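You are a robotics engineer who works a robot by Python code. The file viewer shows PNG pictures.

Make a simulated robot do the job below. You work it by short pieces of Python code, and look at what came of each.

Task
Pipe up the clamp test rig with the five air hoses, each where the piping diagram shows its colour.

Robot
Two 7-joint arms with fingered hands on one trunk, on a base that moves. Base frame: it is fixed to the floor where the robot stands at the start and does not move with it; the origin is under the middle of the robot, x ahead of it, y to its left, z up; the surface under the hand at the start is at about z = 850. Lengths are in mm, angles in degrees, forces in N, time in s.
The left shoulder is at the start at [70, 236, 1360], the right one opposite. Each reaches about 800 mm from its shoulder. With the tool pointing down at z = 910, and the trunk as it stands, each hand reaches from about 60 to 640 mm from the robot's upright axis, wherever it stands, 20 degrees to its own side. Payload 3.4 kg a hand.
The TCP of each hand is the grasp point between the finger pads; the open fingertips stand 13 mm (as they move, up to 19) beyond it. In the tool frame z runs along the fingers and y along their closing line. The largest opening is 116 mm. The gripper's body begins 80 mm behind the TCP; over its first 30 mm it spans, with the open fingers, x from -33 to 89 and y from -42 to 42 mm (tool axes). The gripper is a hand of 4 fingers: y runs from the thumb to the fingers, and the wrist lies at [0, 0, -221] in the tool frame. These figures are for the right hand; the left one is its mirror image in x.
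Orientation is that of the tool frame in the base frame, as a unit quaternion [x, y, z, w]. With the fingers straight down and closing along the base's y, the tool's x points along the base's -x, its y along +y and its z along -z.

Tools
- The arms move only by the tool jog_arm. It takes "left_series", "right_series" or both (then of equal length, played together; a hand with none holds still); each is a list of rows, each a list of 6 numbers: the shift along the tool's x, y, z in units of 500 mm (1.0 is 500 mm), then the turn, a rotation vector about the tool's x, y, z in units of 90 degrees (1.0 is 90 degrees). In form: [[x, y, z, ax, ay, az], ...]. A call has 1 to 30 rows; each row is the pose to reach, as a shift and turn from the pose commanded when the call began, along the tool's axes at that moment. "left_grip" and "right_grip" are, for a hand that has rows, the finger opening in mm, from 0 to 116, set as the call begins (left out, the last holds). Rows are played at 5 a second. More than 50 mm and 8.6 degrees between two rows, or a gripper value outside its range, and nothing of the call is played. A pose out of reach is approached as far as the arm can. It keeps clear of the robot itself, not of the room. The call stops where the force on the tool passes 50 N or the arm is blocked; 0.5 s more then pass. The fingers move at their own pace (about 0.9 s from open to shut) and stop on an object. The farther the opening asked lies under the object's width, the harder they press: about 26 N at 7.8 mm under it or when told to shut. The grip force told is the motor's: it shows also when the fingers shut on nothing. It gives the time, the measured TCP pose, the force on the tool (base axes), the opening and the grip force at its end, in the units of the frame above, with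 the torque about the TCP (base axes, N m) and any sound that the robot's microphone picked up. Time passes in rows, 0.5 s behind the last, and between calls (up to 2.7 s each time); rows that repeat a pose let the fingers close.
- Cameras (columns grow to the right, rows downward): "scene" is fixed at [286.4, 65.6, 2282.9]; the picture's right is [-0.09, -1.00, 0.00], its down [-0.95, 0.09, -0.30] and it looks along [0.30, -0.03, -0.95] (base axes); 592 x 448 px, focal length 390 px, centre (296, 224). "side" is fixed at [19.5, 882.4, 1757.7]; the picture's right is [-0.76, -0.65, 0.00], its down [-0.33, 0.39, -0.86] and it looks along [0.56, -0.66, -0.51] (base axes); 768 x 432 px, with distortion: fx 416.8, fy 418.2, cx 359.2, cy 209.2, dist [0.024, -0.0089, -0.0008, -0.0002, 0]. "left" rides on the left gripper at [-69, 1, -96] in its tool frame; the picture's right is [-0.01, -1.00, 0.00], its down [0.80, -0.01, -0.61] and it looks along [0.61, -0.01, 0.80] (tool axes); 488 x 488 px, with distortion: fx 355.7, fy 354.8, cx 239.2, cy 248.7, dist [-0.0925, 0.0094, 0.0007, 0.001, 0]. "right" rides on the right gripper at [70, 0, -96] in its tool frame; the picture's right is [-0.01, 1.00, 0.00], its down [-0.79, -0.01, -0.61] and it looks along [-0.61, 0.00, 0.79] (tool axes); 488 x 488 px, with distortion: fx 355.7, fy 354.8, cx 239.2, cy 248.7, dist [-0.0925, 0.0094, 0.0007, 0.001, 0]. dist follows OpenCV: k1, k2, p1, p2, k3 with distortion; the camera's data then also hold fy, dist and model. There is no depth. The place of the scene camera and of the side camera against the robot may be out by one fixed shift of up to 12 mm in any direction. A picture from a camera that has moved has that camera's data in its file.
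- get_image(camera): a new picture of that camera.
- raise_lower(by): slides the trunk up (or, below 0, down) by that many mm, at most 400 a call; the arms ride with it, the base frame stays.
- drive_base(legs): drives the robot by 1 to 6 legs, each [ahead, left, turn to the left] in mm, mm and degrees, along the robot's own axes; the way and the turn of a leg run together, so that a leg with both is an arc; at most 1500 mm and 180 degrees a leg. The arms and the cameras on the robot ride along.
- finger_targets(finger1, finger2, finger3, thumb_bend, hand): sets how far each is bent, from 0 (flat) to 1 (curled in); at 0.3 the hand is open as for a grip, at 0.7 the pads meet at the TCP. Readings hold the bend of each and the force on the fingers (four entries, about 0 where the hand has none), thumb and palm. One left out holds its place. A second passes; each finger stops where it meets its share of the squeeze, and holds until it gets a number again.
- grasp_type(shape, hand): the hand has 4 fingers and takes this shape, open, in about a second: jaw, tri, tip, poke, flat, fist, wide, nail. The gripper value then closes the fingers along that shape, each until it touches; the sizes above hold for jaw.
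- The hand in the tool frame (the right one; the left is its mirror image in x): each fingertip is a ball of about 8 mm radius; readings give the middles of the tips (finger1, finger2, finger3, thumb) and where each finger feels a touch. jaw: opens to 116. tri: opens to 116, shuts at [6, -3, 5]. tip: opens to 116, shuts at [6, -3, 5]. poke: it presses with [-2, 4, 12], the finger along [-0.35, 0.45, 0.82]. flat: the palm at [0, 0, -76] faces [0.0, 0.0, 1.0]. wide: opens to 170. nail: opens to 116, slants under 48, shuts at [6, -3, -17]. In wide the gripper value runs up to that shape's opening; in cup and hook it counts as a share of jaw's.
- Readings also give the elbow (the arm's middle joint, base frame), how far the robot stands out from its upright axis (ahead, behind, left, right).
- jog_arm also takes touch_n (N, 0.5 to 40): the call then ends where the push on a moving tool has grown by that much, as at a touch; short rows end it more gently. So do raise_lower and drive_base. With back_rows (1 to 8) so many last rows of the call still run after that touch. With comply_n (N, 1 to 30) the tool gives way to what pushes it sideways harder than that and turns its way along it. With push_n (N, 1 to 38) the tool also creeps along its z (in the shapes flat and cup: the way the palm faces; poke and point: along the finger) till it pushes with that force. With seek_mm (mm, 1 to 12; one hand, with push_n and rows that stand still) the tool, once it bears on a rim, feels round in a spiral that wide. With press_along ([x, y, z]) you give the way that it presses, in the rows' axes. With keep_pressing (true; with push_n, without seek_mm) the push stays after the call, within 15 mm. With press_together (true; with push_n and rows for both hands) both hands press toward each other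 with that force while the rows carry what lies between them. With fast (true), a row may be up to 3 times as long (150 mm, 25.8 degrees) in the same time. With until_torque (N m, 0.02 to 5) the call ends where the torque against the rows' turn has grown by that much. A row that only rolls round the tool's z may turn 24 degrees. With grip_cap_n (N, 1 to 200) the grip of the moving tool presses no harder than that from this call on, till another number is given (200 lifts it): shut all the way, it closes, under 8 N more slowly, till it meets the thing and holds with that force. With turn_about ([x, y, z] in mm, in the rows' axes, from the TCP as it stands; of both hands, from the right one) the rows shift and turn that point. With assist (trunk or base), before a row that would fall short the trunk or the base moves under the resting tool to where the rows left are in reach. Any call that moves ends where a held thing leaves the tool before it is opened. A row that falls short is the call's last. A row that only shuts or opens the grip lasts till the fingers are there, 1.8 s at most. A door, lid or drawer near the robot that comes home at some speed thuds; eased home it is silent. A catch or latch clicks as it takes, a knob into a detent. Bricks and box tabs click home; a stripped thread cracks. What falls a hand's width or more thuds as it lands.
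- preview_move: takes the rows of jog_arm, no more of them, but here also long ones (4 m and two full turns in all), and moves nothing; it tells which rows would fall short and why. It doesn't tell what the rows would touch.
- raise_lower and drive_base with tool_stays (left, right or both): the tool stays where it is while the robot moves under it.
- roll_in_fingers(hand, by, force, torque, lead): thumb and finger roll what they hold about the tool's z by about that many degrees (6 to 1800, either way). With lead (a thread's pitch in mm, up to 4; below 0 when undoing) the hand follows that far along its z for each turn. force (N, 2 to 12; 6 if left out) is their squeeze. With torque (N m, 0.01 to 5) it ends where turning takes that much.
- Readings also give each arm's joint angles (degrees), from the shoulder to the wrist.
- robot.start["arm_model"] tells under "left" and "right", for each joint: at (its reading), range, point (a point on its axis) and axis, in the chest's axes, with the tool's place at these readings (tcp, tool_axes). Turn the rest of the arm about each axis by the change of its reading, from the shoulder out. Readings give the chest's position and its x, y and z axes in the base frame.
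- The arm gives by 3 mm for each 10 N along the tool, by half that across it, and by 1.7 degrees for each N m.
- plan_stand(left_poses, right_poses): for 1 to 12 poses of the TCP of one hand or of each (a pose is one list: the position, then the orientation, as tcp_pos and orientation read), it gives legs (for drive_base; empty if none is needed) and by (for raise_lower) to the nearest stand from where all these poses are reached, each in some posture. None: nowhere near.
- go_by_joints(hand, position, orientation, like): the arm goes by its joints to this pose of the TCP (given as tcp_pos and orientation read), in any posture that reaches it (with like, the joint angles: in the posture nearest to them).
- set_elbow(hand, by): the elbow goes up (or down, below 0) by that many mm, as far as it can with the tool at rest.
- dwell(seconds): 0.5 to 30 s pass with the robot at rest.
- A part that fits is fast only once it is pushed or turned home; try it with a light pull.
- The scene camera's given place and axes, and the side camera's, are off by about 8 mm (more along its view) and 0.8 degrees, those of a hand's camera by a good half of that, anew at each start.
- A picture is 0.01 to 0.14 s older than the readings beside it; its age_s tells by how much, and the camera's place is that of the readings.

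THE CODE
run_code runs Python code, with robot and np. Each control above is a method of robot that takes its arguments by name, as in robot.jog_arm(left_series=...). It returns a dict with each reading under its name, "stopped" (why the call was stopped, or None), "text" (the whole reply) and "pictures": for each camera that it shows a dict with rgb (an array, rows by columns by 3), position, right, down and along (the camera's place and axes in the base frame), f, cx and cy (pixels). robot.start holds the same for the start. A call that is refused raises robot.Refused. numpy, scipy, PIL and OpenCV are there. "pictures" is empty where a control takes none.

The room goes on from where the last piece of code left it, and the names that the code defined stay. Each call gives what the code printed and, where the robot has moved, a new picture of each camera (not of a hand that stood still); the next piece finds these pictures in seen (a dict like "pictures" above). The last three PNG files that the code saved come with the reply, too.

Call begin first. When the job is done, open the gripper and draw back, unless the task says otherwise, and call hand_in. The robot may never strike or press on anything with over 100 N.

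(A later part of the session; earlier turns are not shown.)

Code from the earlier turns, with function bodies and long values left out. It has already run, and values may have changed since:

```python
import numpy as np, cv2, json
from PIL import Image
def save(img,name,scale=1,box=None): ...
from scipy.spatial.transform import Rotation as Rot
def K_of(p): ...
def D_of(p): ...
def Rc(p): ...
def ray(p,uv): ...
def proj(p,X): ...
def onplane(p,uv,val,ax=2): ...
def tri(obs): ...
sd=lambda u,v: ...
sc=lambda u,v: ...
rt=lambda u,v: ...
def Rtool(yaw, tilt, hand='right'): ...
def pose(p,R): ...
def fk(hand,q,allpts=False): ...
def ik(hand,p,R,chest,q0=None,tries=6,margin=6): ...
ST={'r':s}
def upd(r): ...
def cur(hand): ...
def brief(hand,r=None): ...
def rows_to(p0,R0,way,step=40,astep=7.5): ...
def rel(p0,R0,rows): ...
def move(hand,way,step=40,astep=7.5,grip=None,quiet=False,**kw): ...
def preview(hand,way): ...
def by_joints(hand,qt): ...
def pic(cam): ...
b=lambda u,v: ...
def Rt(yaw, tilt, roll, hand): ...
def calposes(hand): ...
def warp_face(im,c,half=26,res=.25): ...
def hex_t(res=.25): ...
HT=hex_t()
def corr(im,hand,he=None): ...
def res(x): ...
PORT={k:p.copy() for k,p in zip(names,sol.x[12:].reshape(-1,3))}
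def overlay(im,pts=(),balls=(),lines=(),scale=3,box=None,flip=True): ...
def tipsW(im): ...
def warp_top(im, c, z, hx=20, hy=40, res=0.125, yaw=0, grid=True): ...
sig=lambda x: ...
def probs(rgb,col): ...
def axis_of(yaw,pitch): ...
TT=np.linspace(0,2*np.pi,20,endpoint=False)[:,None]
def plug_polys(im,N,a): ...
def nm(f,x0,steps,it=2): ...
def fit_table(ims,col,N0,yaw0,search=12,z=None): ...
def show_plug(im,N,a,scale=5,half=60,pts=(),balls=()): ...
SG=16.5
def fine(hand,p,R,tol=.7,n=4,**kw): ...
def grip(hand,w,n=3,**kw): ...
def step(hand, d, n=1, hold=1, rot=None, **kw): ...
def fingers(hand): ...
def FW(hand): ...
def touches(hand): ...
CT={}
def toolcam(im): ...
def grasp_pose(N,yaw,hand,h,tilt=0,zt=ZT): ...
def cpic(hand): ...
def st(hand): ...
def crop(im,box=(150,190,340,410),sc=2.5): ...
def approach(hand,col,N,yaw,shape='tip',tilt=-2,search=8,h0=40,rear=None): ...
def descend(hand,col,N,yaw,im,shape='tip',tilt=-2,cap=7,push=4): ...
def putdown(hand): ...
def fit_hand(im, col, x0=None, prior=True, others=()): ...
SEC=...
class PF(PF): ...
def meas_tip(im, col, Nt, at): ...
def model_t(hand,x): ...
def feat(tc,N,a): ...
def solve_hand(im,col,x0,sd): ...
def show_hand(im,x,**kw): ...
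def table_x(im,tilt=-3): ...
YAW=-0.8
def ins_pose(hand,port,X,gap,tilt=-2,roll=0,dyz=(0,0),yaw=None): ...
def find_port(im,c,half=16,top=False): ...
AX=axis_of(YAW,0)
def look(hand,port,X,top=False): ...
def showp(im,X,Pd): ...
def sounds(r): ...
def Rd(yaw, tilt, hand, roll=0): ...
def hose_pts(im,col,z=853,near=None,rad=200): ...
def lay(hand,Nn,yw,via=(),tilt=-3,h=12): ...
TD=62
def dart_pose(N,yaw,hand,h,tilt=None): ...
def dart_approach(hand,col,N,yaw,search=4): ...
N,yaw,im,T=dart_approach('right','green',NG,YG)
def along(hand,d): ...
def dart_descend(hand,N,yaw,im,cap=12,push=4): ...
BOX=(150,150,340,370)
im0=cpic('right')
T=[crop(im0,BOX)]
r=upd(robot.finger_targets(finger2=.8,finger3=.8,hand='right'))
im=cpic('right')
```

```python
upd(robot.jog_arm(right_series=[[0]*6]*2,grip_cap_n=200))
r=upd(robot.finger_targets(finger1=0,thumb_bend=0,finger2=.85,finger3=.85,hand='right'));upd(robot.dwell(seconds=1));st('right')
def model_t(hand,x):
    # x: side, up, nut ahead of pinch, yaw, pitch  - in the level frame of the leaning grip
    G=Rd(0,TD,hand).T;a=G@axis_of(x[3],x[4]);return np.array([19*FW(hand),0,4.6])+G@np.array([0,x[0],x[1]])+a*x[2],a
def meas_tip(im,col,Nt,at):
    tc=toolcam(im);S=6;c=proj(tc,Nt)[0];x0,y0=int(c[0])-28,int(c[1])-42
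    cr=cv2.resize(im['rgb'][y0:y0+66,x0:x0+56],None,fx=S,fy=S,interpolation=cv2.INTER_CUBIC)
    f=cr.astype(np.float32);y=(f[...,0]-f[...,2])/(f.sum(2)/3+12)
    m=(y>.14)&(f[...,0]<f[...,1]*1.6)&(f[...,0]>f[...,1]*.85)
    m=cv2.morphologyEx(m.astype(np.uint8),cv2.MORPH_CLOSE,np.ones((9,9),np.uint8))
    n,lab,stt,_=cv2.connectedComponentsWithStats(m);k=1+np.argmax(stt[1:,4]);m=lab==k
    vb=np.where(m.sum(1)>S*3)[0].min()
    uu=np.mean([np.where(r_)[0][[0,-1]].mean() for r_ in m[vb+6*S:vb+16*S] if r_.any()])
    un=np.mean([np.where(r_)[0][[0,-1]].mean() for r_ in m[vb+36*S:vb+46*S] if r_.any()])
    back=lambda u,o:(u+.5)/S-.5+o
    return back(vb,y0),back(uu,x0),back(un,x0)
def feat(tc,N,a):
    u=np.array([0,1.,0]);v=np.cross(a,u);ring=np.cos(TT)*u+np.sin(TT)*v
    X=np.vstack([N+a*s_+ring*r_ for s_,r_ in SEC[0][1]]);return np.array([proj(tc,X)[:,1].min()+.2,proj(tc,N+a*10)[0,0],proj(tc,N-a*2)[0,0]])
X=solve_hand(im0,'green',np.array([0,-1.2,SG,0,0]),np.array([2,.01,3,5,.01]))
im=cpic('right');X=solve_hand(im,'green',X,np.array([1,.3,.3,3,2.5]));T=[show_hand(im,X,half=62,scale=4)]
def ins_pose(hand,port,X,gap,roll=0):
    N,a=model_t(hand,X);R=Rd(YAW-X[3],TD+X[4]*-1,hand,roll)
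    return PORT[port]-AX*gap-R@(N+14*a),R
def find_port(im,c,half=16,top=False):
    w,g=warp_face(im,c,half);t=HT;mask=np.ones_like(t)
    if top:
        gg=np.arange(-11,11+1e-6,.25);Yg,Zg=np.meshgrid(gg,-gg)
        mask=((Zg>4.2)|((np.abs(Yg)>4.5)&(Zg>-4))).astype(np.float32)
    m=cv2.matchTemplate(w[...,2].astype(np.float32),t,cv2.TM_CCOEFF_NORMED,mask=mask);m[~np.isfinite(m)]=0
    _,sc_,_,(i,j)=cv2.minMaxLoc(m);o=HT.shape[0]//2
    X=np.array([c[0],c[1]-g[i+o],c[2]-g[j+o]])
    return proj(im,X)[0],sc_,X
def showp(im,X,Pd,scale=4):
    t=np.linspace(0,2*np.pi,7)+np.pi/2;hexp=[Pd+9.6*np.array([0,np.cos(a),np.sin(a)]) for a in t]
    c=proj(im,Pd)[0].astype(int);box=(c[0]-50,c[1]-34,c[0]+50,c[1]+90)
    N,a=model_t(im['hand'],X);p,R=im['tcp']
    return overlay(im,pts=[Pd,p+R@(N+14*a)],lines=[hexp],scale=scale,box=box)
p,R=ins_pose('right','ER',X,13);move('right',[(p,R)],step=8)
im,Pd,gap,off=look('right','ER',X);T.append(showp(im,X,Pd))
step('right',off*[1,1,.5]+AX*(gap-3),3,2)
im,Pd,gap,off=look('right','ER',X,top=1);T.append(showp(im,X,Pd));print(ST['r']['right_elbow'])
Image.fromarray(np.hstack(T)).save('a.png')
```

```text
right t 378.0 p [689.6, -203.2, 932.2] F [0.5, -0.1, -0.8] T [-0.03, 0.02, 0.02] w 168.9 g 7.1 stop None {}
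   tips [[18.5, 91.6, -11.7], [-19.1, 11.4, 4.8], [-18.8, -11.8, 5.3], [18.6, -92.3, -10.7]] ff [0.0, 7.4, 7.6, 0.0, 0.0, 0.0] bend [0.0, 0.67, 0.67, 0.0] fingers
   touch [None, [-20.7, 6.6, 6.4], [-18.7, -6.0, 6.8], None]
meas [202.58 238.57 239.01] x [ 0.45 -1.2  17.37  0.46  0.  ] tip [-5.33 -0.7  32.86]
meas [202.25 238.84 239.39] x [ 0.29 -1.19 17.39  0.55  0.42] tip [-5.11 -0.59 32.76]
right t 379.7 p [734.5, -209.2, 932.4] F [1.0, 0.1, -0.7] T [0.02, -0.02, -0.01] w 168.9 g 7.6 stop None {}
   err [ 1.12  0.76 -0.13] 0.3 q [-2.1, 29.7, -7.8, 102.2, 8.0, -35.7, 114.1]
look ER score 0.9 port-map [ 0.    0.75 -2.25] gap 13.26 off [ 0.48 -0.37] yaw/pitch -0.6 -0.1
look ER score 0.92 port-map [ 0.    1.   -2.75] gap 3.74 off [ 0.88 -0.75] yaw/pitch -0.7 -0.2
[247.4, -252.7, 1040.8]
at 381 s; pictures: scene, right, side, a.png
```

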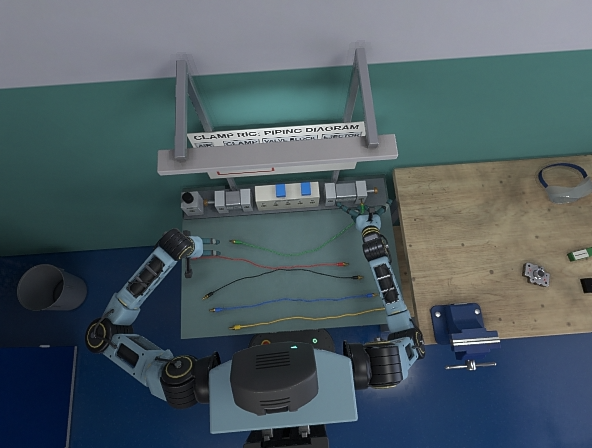

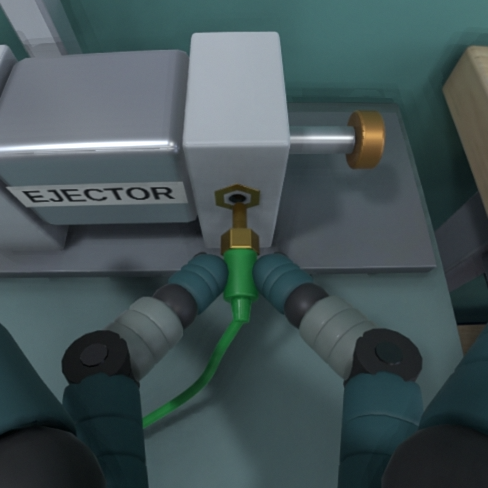

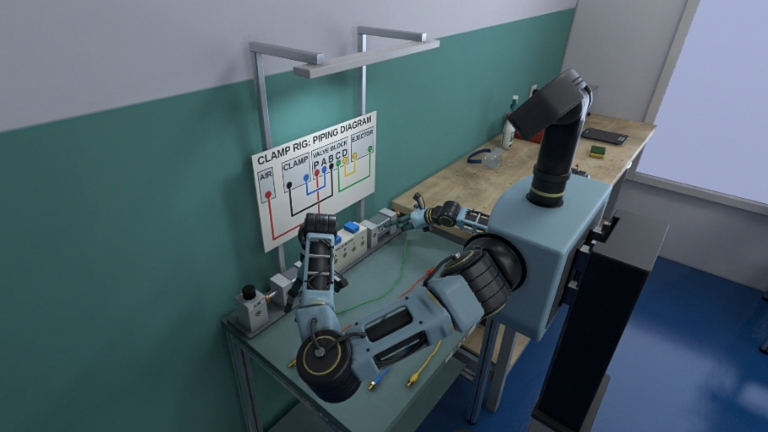

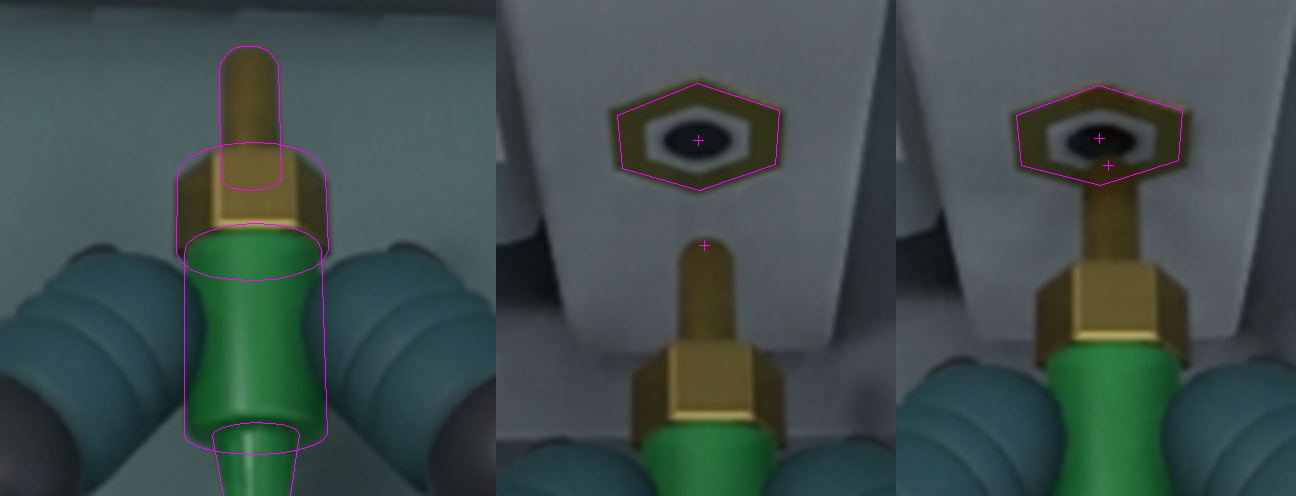

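```python
def cmp(hand):
    im=corr(pic(hand),hand);p,R=cur(hand);t,Rr=CT[hand];R2=Rc(im)@Rr.T
    print('tcp',p,'cam-derived minus tcp',im['position']-R2@t-p,'rot',np.degrees(Rot.from_matrix(R2@R.T).as_rotvec()))
cmp('right')
for i in range(3):
    step('right',[-3,0,0],1,0);step('right',[3,0,0],1,1);cmp('right')
r=move('left',[([620,240,1000],Rtool(-45,20,'left')),([665,20,925],Rtool(-75,35,'left'))],step=30,astep=6)
iml=cpic('left');im,Pd,gap,off=look('right','ER',X,top=1)
N_,a_=model_t('right',X);p,R=im['tcp']
c=proj(iml,PORT['ER'])[0].astype(int)
Image.fromarray(np.hstack([overlay(iml,pts=[PORT['ER'],p+R@(N_+14*a_)],scale=8,box=(c[0]-50,c[1]-31,c[0]+30,c[1]+31)),showp(im,X,Pd)])).save('a.png')
```

```text
tcp [ 744.2 -210.2  931.5] cam-derived minus tcp [-2.9   0.47 -1.73] rot [ 0.15 -0.14  0.05]
tcp [ 744.3 -210.2  932.4] cam-derived minus tcp [-2.88  1.28 -3.71] rot [ 0.08 -0.04  0.1 ]
tcp [ 744.1 -210.   929.9] cam-derived minus tcp [-2.2   0.54 -1.43] rot [ 0.1  -0.14  0.11]
tcp [ 743.2 -211.1  931.4] cam-derived minus tcp [-2.94  2.02 -2.14] rot [ 0.09 -0.01  0.12]
left t 389.2 p [664.5, 21.6, 921.8] F [0.2, -0.3, 0.6] T [0.02, -0.03, -0.01] w 115.6 g 0.0 stop None {}
   err [-0.5  1.6 -3.2] 0.1 q [48.4, 12.3, -63.6, 77.0, 60.8, -60.7, -114.5]
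look ER score 0.92 port-map [ 0.    1.5  -3.75] gap 4.15 off [ 2.18 -0.14] yaw/pitch -0.7 -0.2
at 389 s; pictures: scene, left, side, a.png
```

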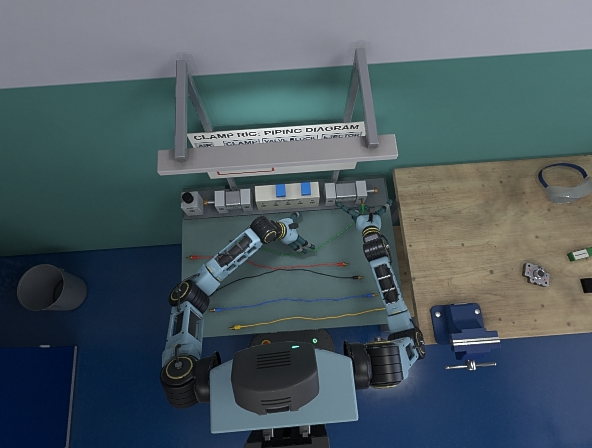

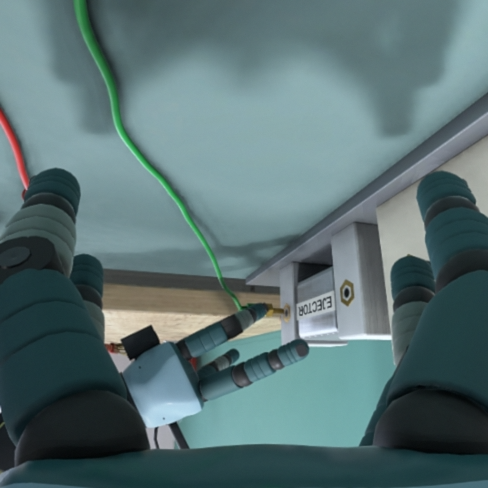

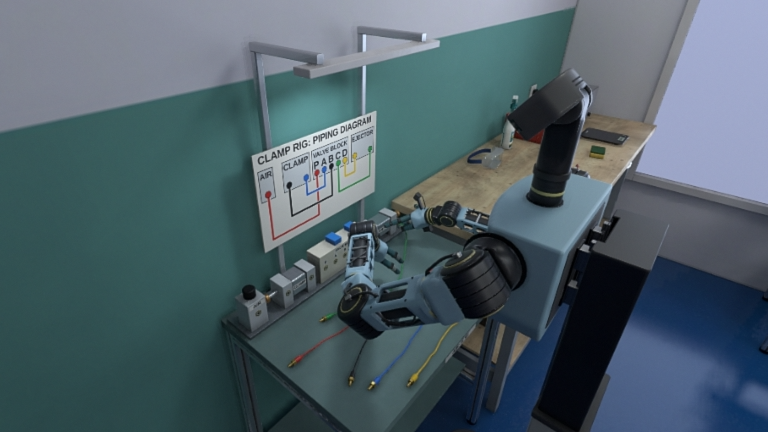

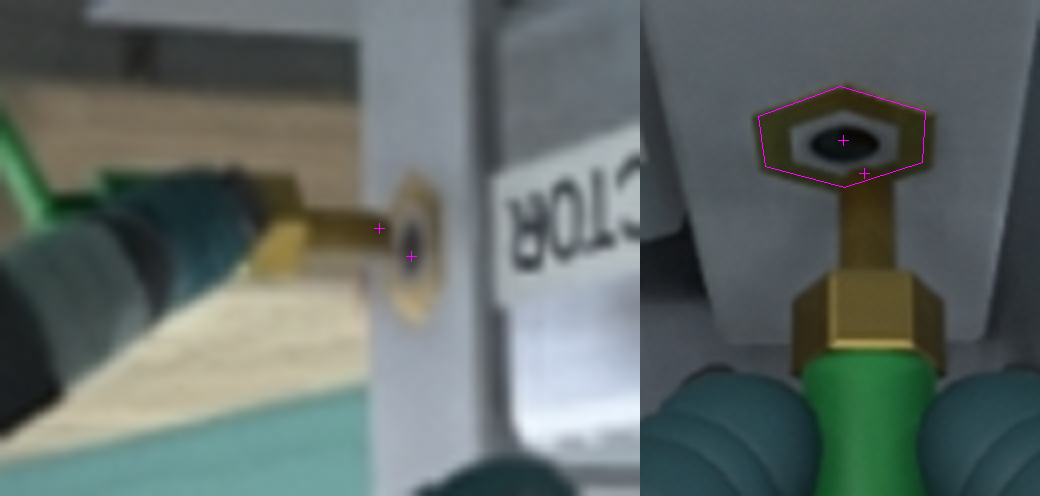

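```python
def other(h): return 'left' if h=='right' else 'right'
def both(hand,port,X,top=1):
    im,Pd,gap,off=look(hand,port,X,top=top);io=cpic(other(hand))
    c=proj(io,PORT[port])[0].astype(int);sg=1 if hand=='right' else -1
    box=(c[0]-(38 if sg>0 else 12),c[1]-20,c[0]+(12 if sg>0 else 38),c[1]+21)
    f=find_port(io,PORT[port],half=15,top=0);Ps=f[2]
    I=overlay(io,lines=[[Ps-AX*22,Ps-AX*17],[Ps-AX*2,Ps+AX*3]],scale=12,box=box)
    print('side port',round(f[1],2),Ps-PORT[port],'tcp',cur(hand)[0])
    I2=showp(im,X,Pd)
    return np.hstack([I[:492],I2[:492]]),im,io,gap,off
step('right',[2,2.2,1.5],2,2)
I,im,io,gap,off=both('right','ER',X)
Image.fromarray(I).save('a.png')
```

```text
look ER score 0.92 port-map [ 0.    1.   -2.25] gap 1.46 off [-0.95 -1.52] yaw/pitch -0.6 -0.2
side port 0.57 [ 0.    0.25 -1.75] tcp [ 746.7 -209.5  933.6]
at 391 s; pictures: scene, right, side, a.png
```

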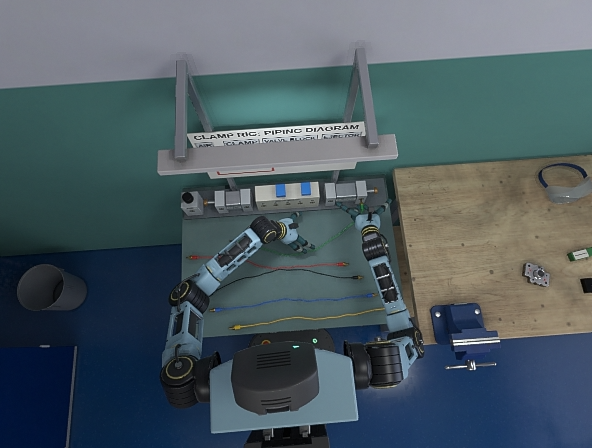

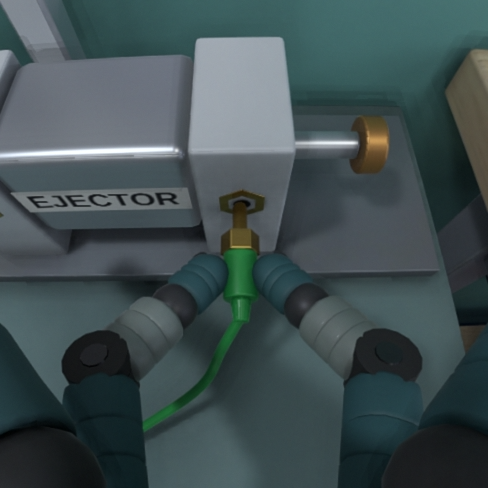

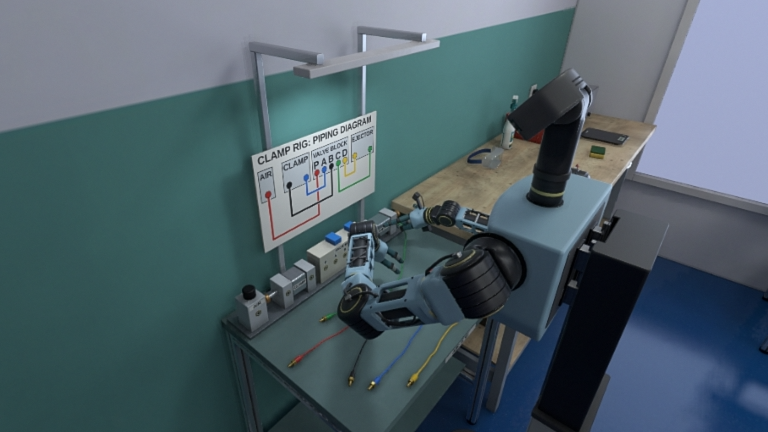

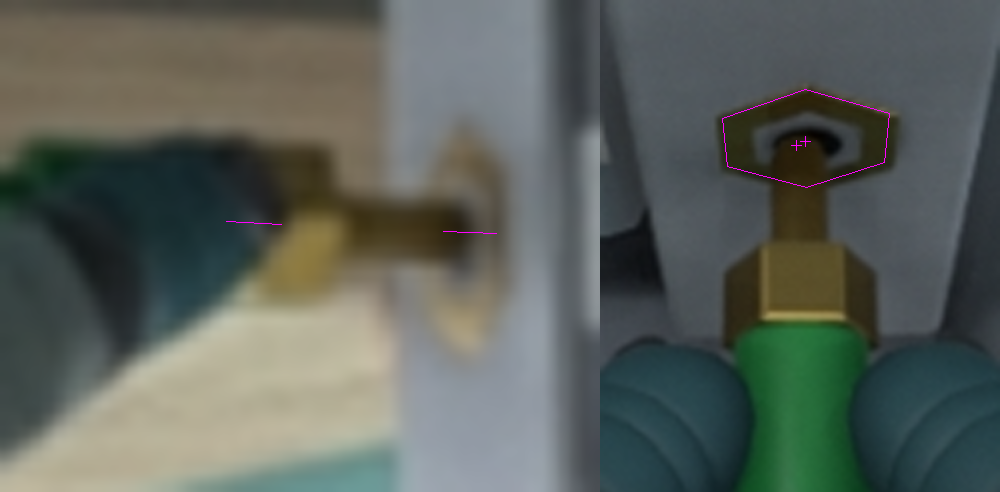

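```python
step('right',[0,-.6,.3],1,1)
r=step('right',AX*6,8,1,touch_n=3);st('right');sounds(r)
I,im,io,gap,off=both('right','ER',X)
Image.fromarray(I).save('a.png')
```

```text
right t 393.3 p [751.1, -208.9, 935.1] F [-3.5, -0.7, -0.1] T [0.02, 0.07, 0.02] w 168.9 g 7.9 stop None {}
   tips [[18.5, 91.6, -11.7], [-19.4, 10.9, 5.4], [-18.8, -11.8, 5.3], [18.6, -92.3, -10.7]] ff [0.0, 8.0, 7.9, 0.0, 0.1, 0.1] bend [0.0, 0.68, 0.67, 0.0] fingers
   touch [None, [-19.6, 6.3, 6.2], [-19.7, -5.8, 5.8], None]
look ER score 0.92 port-map [ 0.   1.  -2.5] gap -2.82 off [-0.43 -4.2 ] yaw/pitch -0.6 -0.2
side port 0.58 [ 0.   1.  -1.5] tcp [ 751.1 -208.9  935.1]
at 393 s; pictures: scene, right, side, a.png
```

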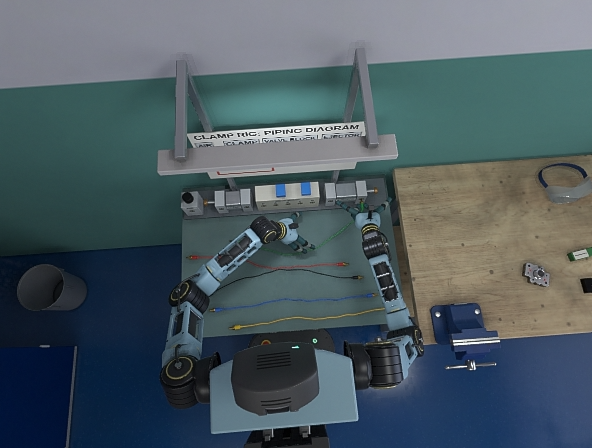

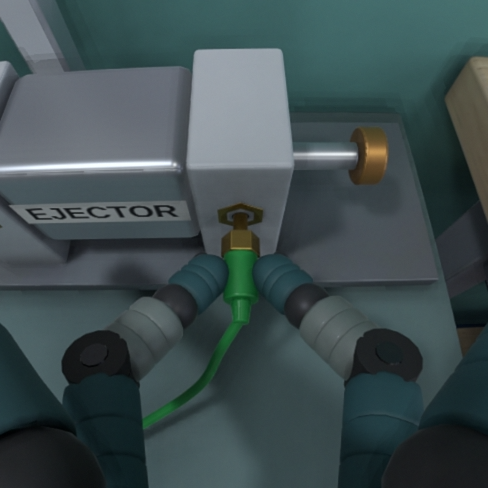

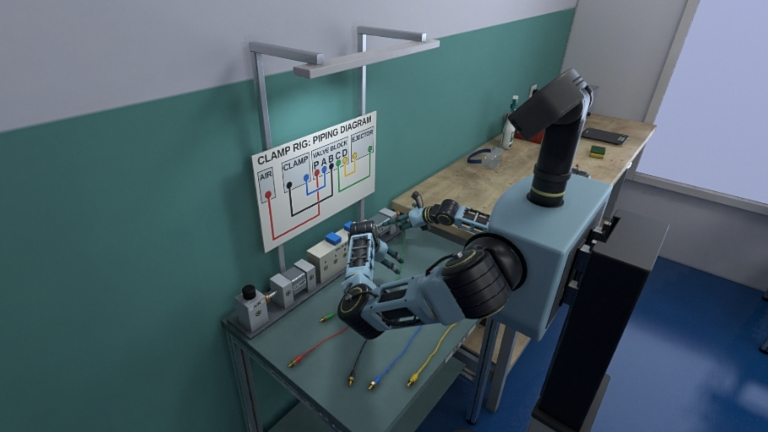

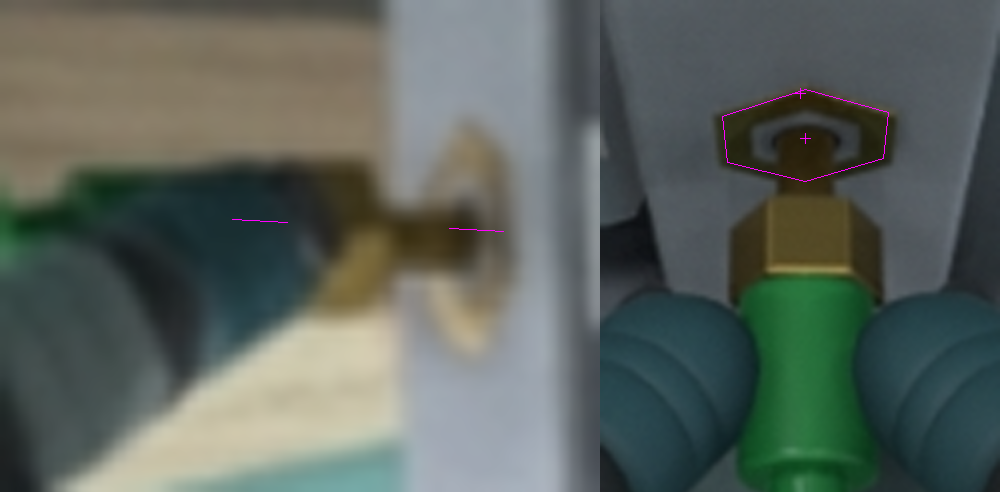

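```python
step('right',[0,0,-1],1,1);brief('right')
T=[]
for i in range(3):
    r=step('right',AX*3,5,1,touch_n=5);brief('right');fingers('right');sounds(r)
    im=cpic('right');T.append(crop(im,(185,190,295,340),4))
    if r['stopped']:break
Image.fromarray(np.hstack(T)).save('a.png')
I,im,io,gap,off=both('right','ER',X)
Image.fromarray(I).save('b.png')
```

```text
right t 393.9 p [752.2, -209.2, 934.6] F [-3.0, 0.8, 0.0] T [-0.01, 0.05, 0.01] w 168.9 g 8.1 stop None {}
right t 395.3 p [753.8, -209.9, 933.0] F [-4.9, -0.3, -1.1] T [-0.02, 0.09, -0.02] w 168.9 g 8.6 stop None {}
   tips [[18.5, 91.6, -11.7], [-19.1, 13.1, 5.1], [-18.8, -11.8, 5.3], [18.6, -92.3, -10.7]] ff [0.0, 8.6, 8.6, 0.0, 0.1, 0.1] bend [0.0, 0.68, 0.67, 0.0] fingers
right t 397.1 p [754.4, -208.9, 933.0] F [-5.3, -0.2, -0.4] T [0.02, 0.12, -0.01] w 168.9 g 9.0 stop None {}
   tips [[18.5, 91.6, -11.7], [-19.1, 13.1, 5.1], [-18.8, -11.8, 5.3], [18.6, -92.3, -10.7]] ff [0.0, 8.8, 8.7, 0.0, 0.1, 0.0] bend [0.0, 0.68, 0.67, 0.0] fingers
right t 398.5 p [758.3, -209.6, 933.9] F [-7.8, 0.3, 0.5] T [0.05, 0.16, 0.01] w 168.9 g 8.9 stop None {}
   tips [[18.5, 91.6, -11.7], [-19.1, 13.1, 5.1], [-19.1, -11.4, 4.8], [18.6, -92.3, -10.7]] ff [0.1, 8.9, 8.2, 0.0, 0.0, 0.0] bend [0.0, 0.68, 0.68, 0.0] fingers
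look ER score 0.92 port-map [ 0.   0.  -3.5] gap -10.38 off [-1.16 -3.11] yaw/pitch -0.7 -0.4
side port 0.54 [ 0.    1.25 -1.5 ] tcp [ 758.3 -209.6  933.9]
at 398 s; pictures: scene, right, side, a.png, b.png
```

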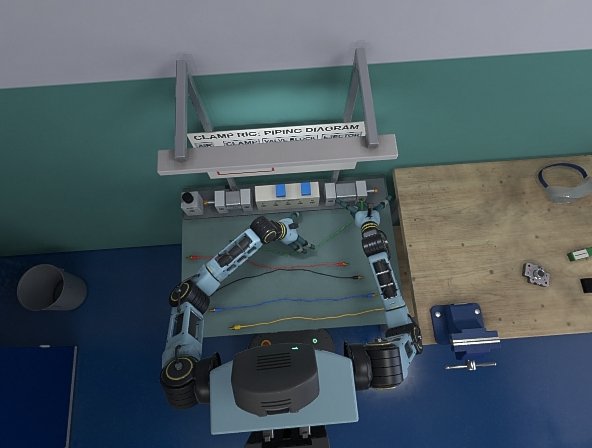

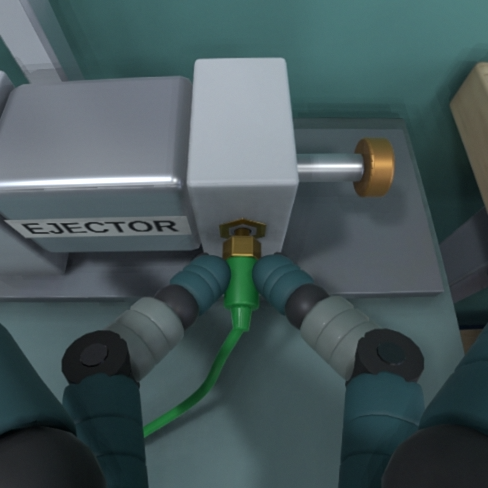

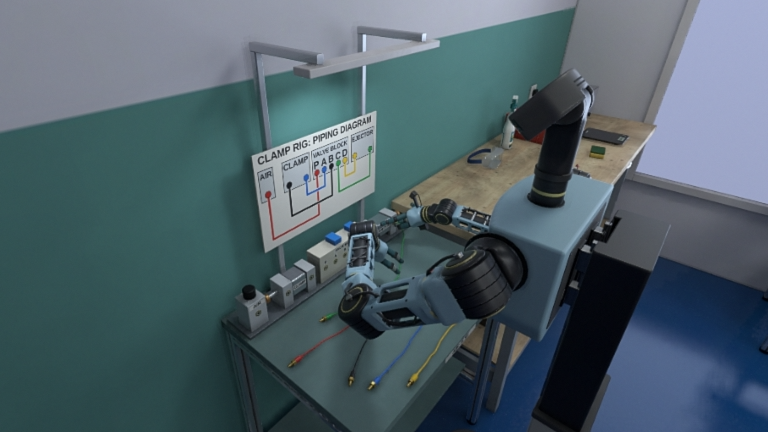

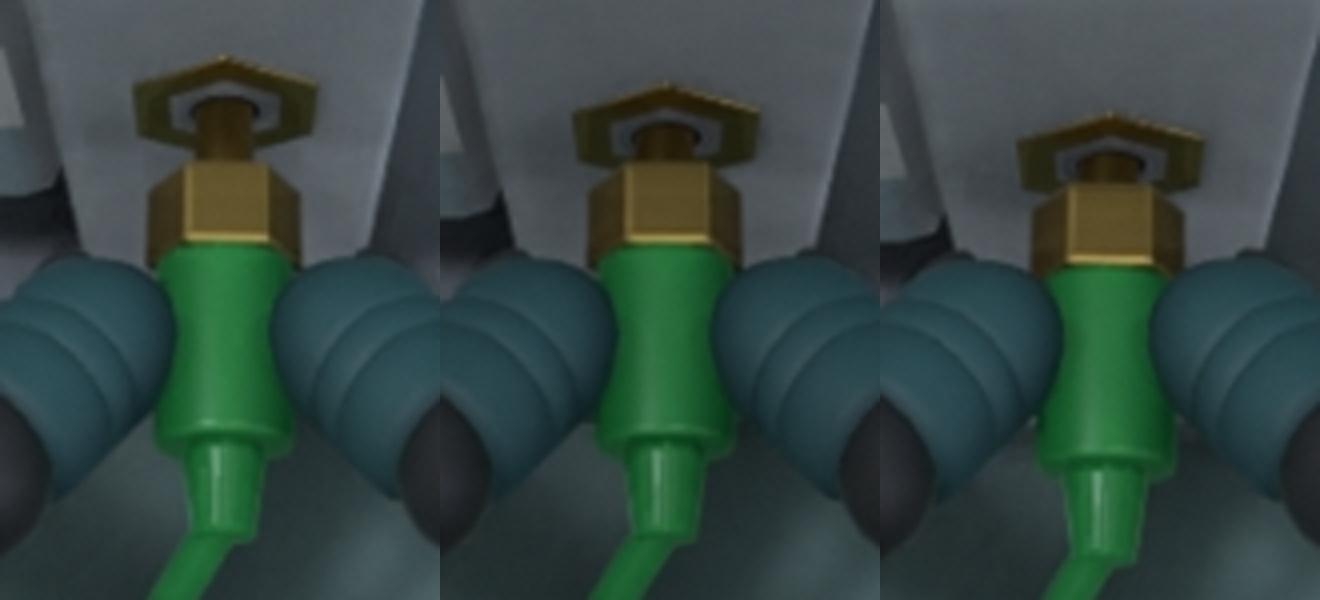

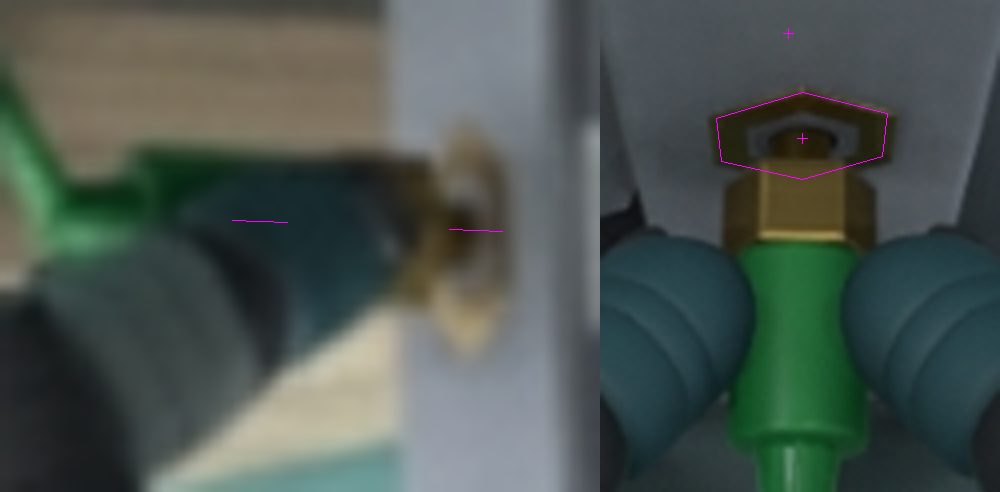

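```python
step('right',AX*-1.5,2,0)
upd(robot.finger_targets(finger2=.62,finger3=.62,hand='right'));st('right')
T=[crop(cpic('right'),(165,150,315,340),3)]
step('right',AX*-18+[0,0,-1],4,1);brief('right')
T.append(crop(cpic('right'),(165,150,315,340),3))
I,im,io,gap,off=both('right','ER',X)
Image.fromarray(np.hstack(T)).save('a.png')
c=proj(io,PORT['ER'])[0].astype(int);Image.fromarray(overlay(io,scale=8,box=(c[0]-75,c[1]-30,c[0]+15,c[1]+30))).save('b.png')
```

```text
right t 399.9 p [760.2, -209.0, 931.7] F [0.6, -1.0, 0.9] T [0.03, 0.01, 0.02] w 168.9 g 0.1 stop None {}
   tips [[18.5, 91.6, -11.7], [-19.6, 20.6, 4.6], [-19.2, -19.1, 5.3], [18.6, -92.3, -10.7]] ff [0.0, 0.0, 0.0, 0.0, 0.1, 0.0] bend [0.0, 0.62, 0.62, 0.0] fingers
   touch [None, [-19.8, 6.6, 5.5], [-20.3, -6.1, 6.2], None]
right t 401.1 p [742.6, -209.1, 932.0] F [0.1, 0.3, -0.6] T [0.05, 0.01, 0.0] w 168.9 g 0.0 stop None {}
look ER score 0.93 port-map [ 0.    1.25 -2.25] gap 4.9 off [-0.52 -0.14] yaw/pitch -0.6 -0.1
side port 0.56 [ 0.    2.   -1.75] tcp [ 742.6 -209.1  932. ]
at 401 s; pictures: scene, right, side, a.png, b.png
```

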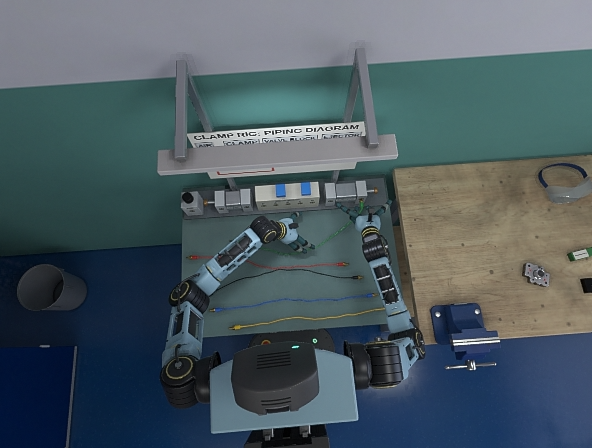

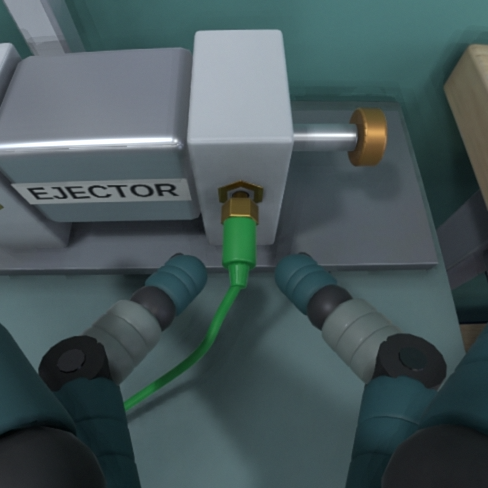

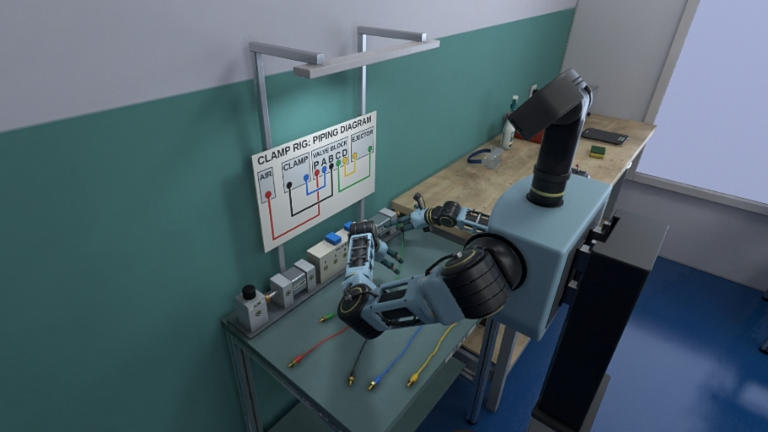

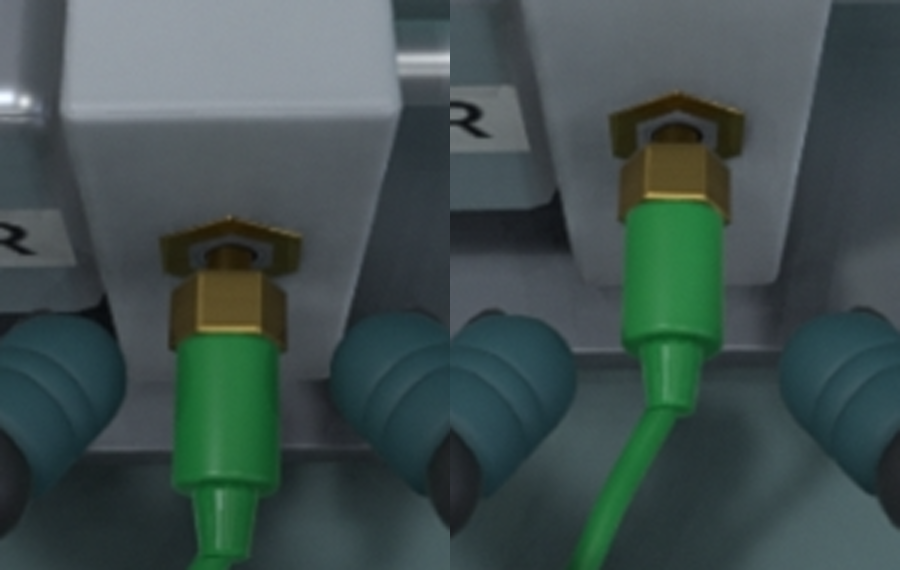

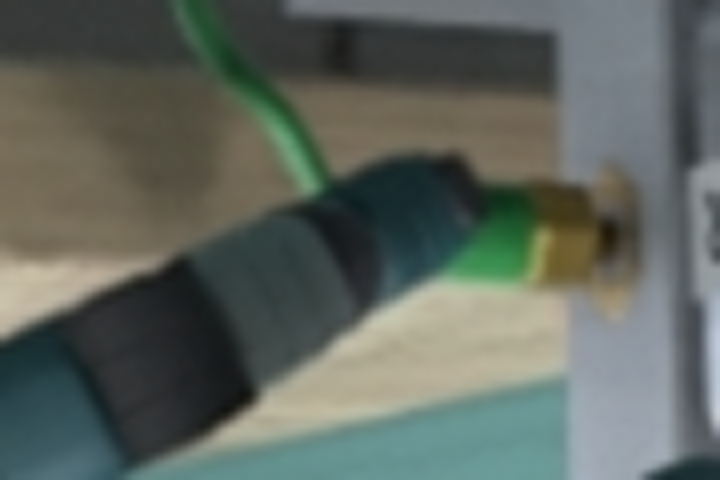

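```python
step('right',AX*-4.5,2,1)
upd(robot.finger_targets(finger2=.72,finger3=.72,hand='right'));st('right')
B2=(175,160,305,330)
T=[crop(cpic('right'),B2,3)]
for i in range(3):
    r=step('right',AX*3,5,1,touch_n=12);st('right');sounds(r)
    T.append(crop(cpic('right'),B2,3))
    if r['stopped'] or ST['r']['right_wrist_force'][0]<-18:break
Image.fromarray(np.hstack(T)).save('a.png')
```

```text
right t 403.4 p [735.1, -209.0, 932.1] F [-2.5, -0.7, -0.3] T [0.0, 0.07, -0.01] w 168.9 g 3.5 stop None {}
   tips [[18.5, 91.6, -11.7], [-19.3, 5.5, 3.4], [-18.8, -5.6, 4.2], [18.6, -92.3, -10.7]] ff [0.0, 3.8, 3.1, 0.0, 0.0, 0.0] bend [0.0, 0.71, 0.71, 0.0] fingers
   touch [None, [-18.9, 2.4, 8.0], [-19.0, -2.3, 7.7], None]
right t 405.0 p [737.0, -208.1, 932.2] F [-8.3, 0.0, 2.1] T [-0.01, 0.19, 0.05] w 168.9 g 4.2 stop None {}
   tips [[18.5, 91.6, -11.7], [-18.9, 5.7, 2.8], [-19.0, -5.0, 2.5], [18.6, -92.3, -10.7]] ff [0.1, 5.0, 4.6, 0.0, 0.0, 0.0] bend [0.0, 0.72, 0.72, 0.0] fingers
   touch [None, [-20.1, 2.2, 7.6], [-19.5, -2.3, 7.9], None]
right t 406.7 p [740.5, -207.5, 932.7] F [-7.1, 0.3, 4.3] T [0.03, 0.21, -0.02] w 168.9 g 4.4 stop None {}
   tips [[18.5, 91.6, -11.7], [-18.9, 5.7, 2.8], [-19.2, -4.2, 3.1], [18.6, -92.3, -10.7]] ff [0.0, 4.2, 5.3, 0.1, 0.1, 0.1] bend [0.0, 0.72, 0.72, 0.0] fingers
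   touch [None, [-20.9, 2.7, 6.6], [-20.8, -1.5, 8.3], None]
right t 408.4 p [740.5, -208.5, 934.0] F [-11.8, -0.6, 4.6] T [0.0, 0.31, -0.02] w 168.9 g 7.3 stop None {}
   tips [[18.5, 91.6, -11.7], [-19.5, 3.2, 2.7], [-18.6, -4.7, 3.2], [18.6, -92.3, -10.7]] ff [0.0, 7.3, 6.5, 0.1, 0.0, 0.0] bend [0.0, 0.72, 0.72, 0.0] fingers
   touch [None, [-19.0, 3.3, 10.8], [-18.7, -4.5, 11.3], None]
at 408 s; pictures: scene, side, a.png
```

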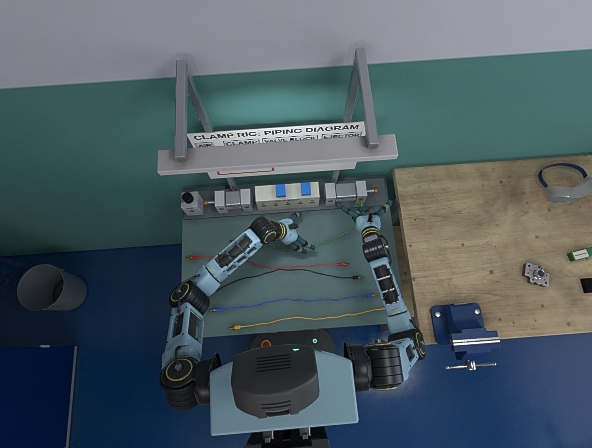

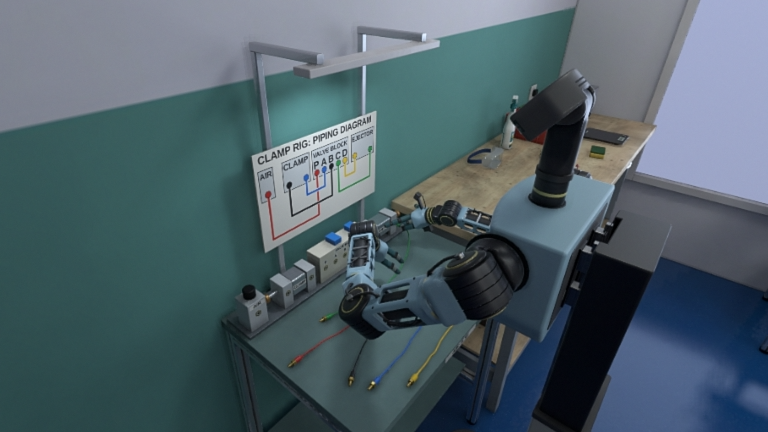

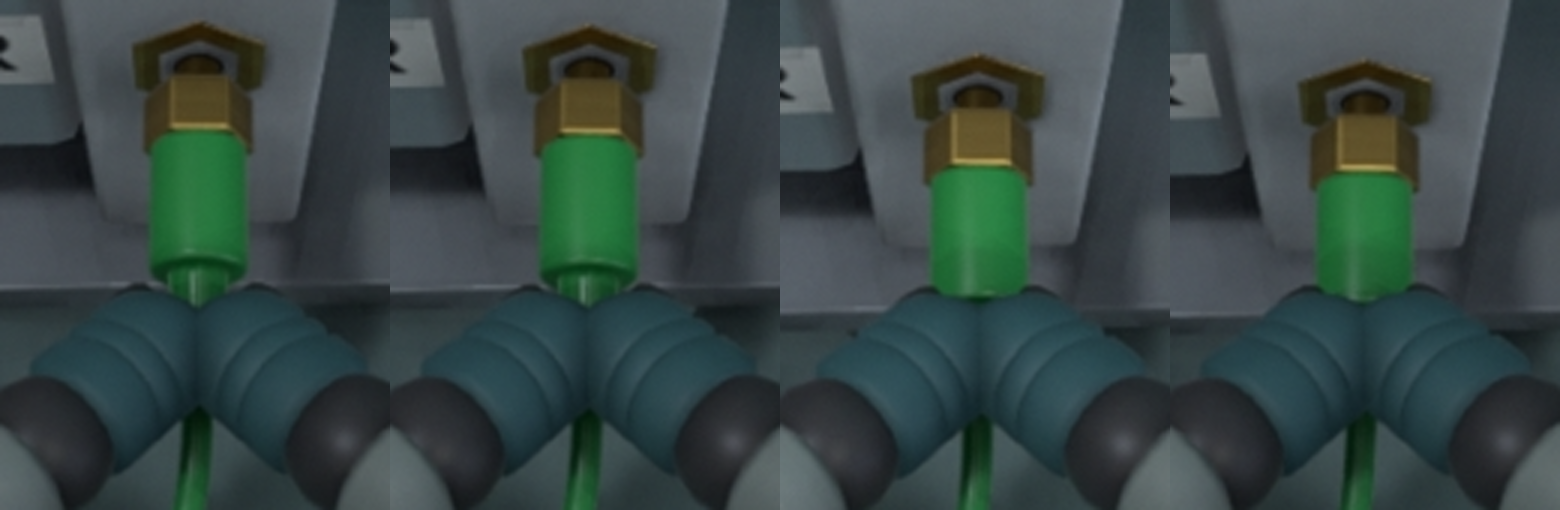

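```python
def sidev(port,hand,scale=8):
    io=cpic(other(hand));c=proj(io,PORT[port])[0].astype(int)
    box=(c[0]-75,c[1]-30,c[0]+15,c[1]+30) if hand=='right' else (c[0]-15,c[1]-30,c[0]+75,c[1]+30)
    return overlay(io,scale=scale,box=box)[::-1,::-1]
T=[sidev('ER','right')]
step('right',AX*-7,4,1);st('right');T.append(sidev('ER','right'))
Image.fromarray(np.hstack(T)).save('a.png')
Image.fromarray(crop(cpic('right'),B2,3)).save('b.png')
```

```text
right t 410.0 p [739.0, -208.7, 932.7] F [-1.0, 0.4, 4.6] T [0.01, 0.01, -0.02] w 168.9 g 1.9 stop None {}
   tips [[18.5, 91.6, -11.7], [-18.9, 7.5, 2.6], [-18.9, -5.4, 2.3], [18.6, -92.3, -10.7]] ff [0.0, 1.0, 2.4, 0.0, 0.0, 0.0] bend [0.0, 0.71, 0.72, 0.0] fingers
   touch [None, [-21.5, 1.9, 5.5], [-22.1, -1.2, 6.2], None]
at 410 s; pictures: scene, side, a.png, b.png
```

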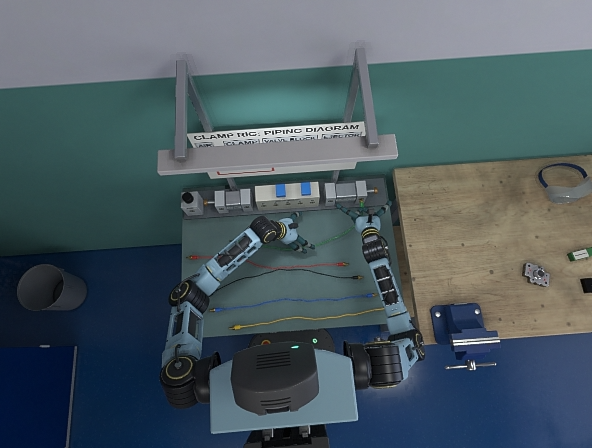

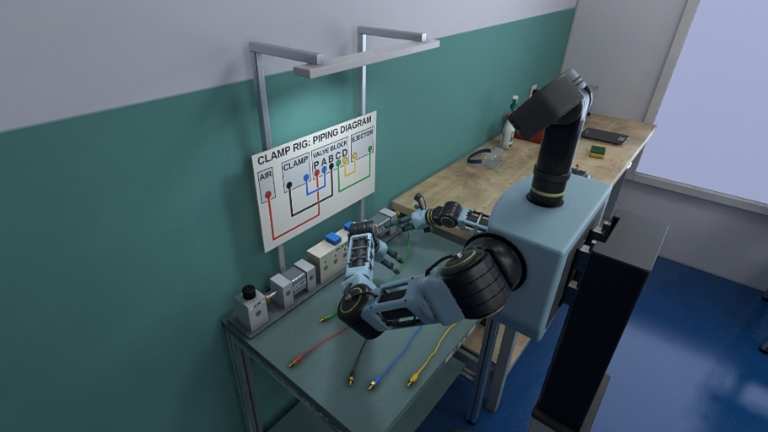

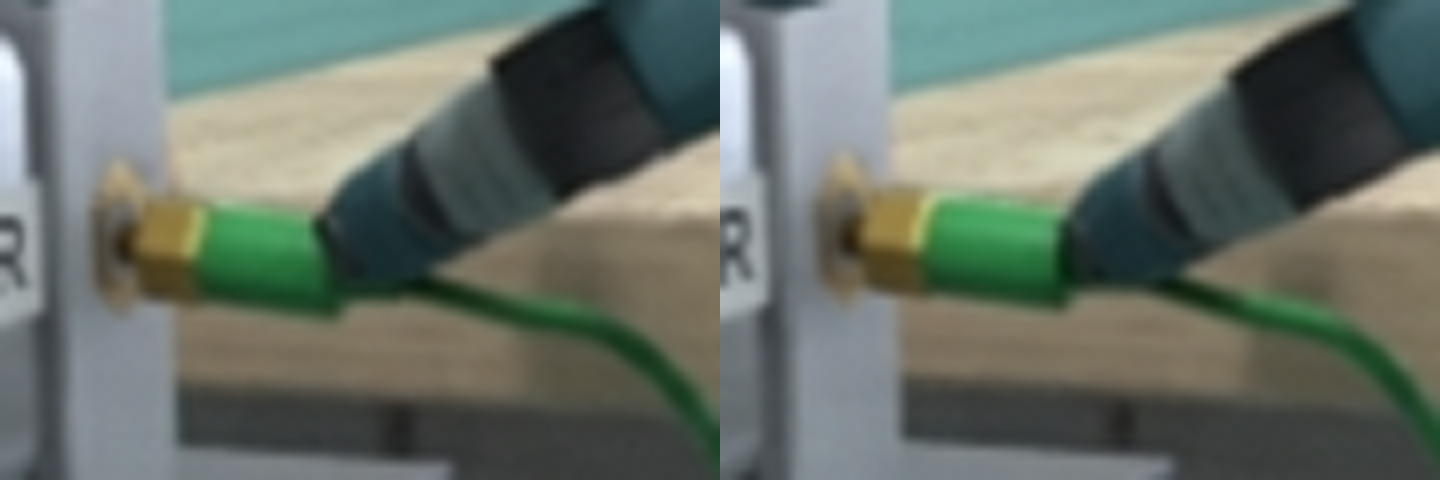

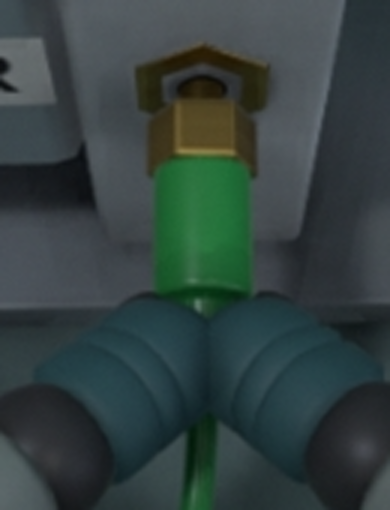

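```python
upd(robot.finger_targets(finger2=.62,finger3=.62,hand='right'));st('right')
def pinch(hand): p,R=cur(hand);return p+R@np.array([19*FW(hand),0,4.6])
def pinch_pose(hand,c,tilt,yaw=None): R=Rd(YAW if yaw is None else yaw,tilt,hand);return np.array(c)-R@np.array([19*FW(hand),0,4.6]),R
c0=pinch('right');print(c0)
move('right',[pinch_pose('right',c0,78)],astep=4);print(ST['r']['right_elbow'])
T=[sidev('ER','right')];im=cpic('right');io=cpic('left')
Image.fromarray(np.hstack(T)).save('a.png');Image.fromarray(crop(im,B2,3)).save('b.png');save(io['rgb'][::-1,::-1],'c.png',3,(170,30,430,230))
```

```text
right t 411.0 p [739.2, -207.7, 931.2] F [-0.5, -0.4, -0.2] T [-0.02, -0.02, 0.0] w 168.9 g 0.0 stop None {}
   tips [[18.5, 91.6, -11.7], [-19.4, 20.4, 5.0], [-18.9, -19.4, 4.1], [18.6, -92.3, -10.7]] ff [0.1, 0.1, 0.0, 0.0, 0.0, 0.0] bend [0.0, 0.62, 0.62, 0.0] fingers
   touch [None, [-21.5, 1.9, 5.5], [-22.1, -1.2, 6.2], None]
[ 734.16 -207.58  912.31]
right t 412.5 p [734.6, -207.5, 931.9] F [0.9, -0.9, 0.6] T [-0.04, 0.0, 0.01] w 168.9 g 0.0 stop None {}
   err [0.99 0.08 0.05] 0.2 q [-7.5, 18.3, -1.6, 96.3, -4.6, -10.9, 113.0]
[212.8, -214.1, 1018.3]
at 413 s; pictures: scene, right, side, a.png, b.png, c.png
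```

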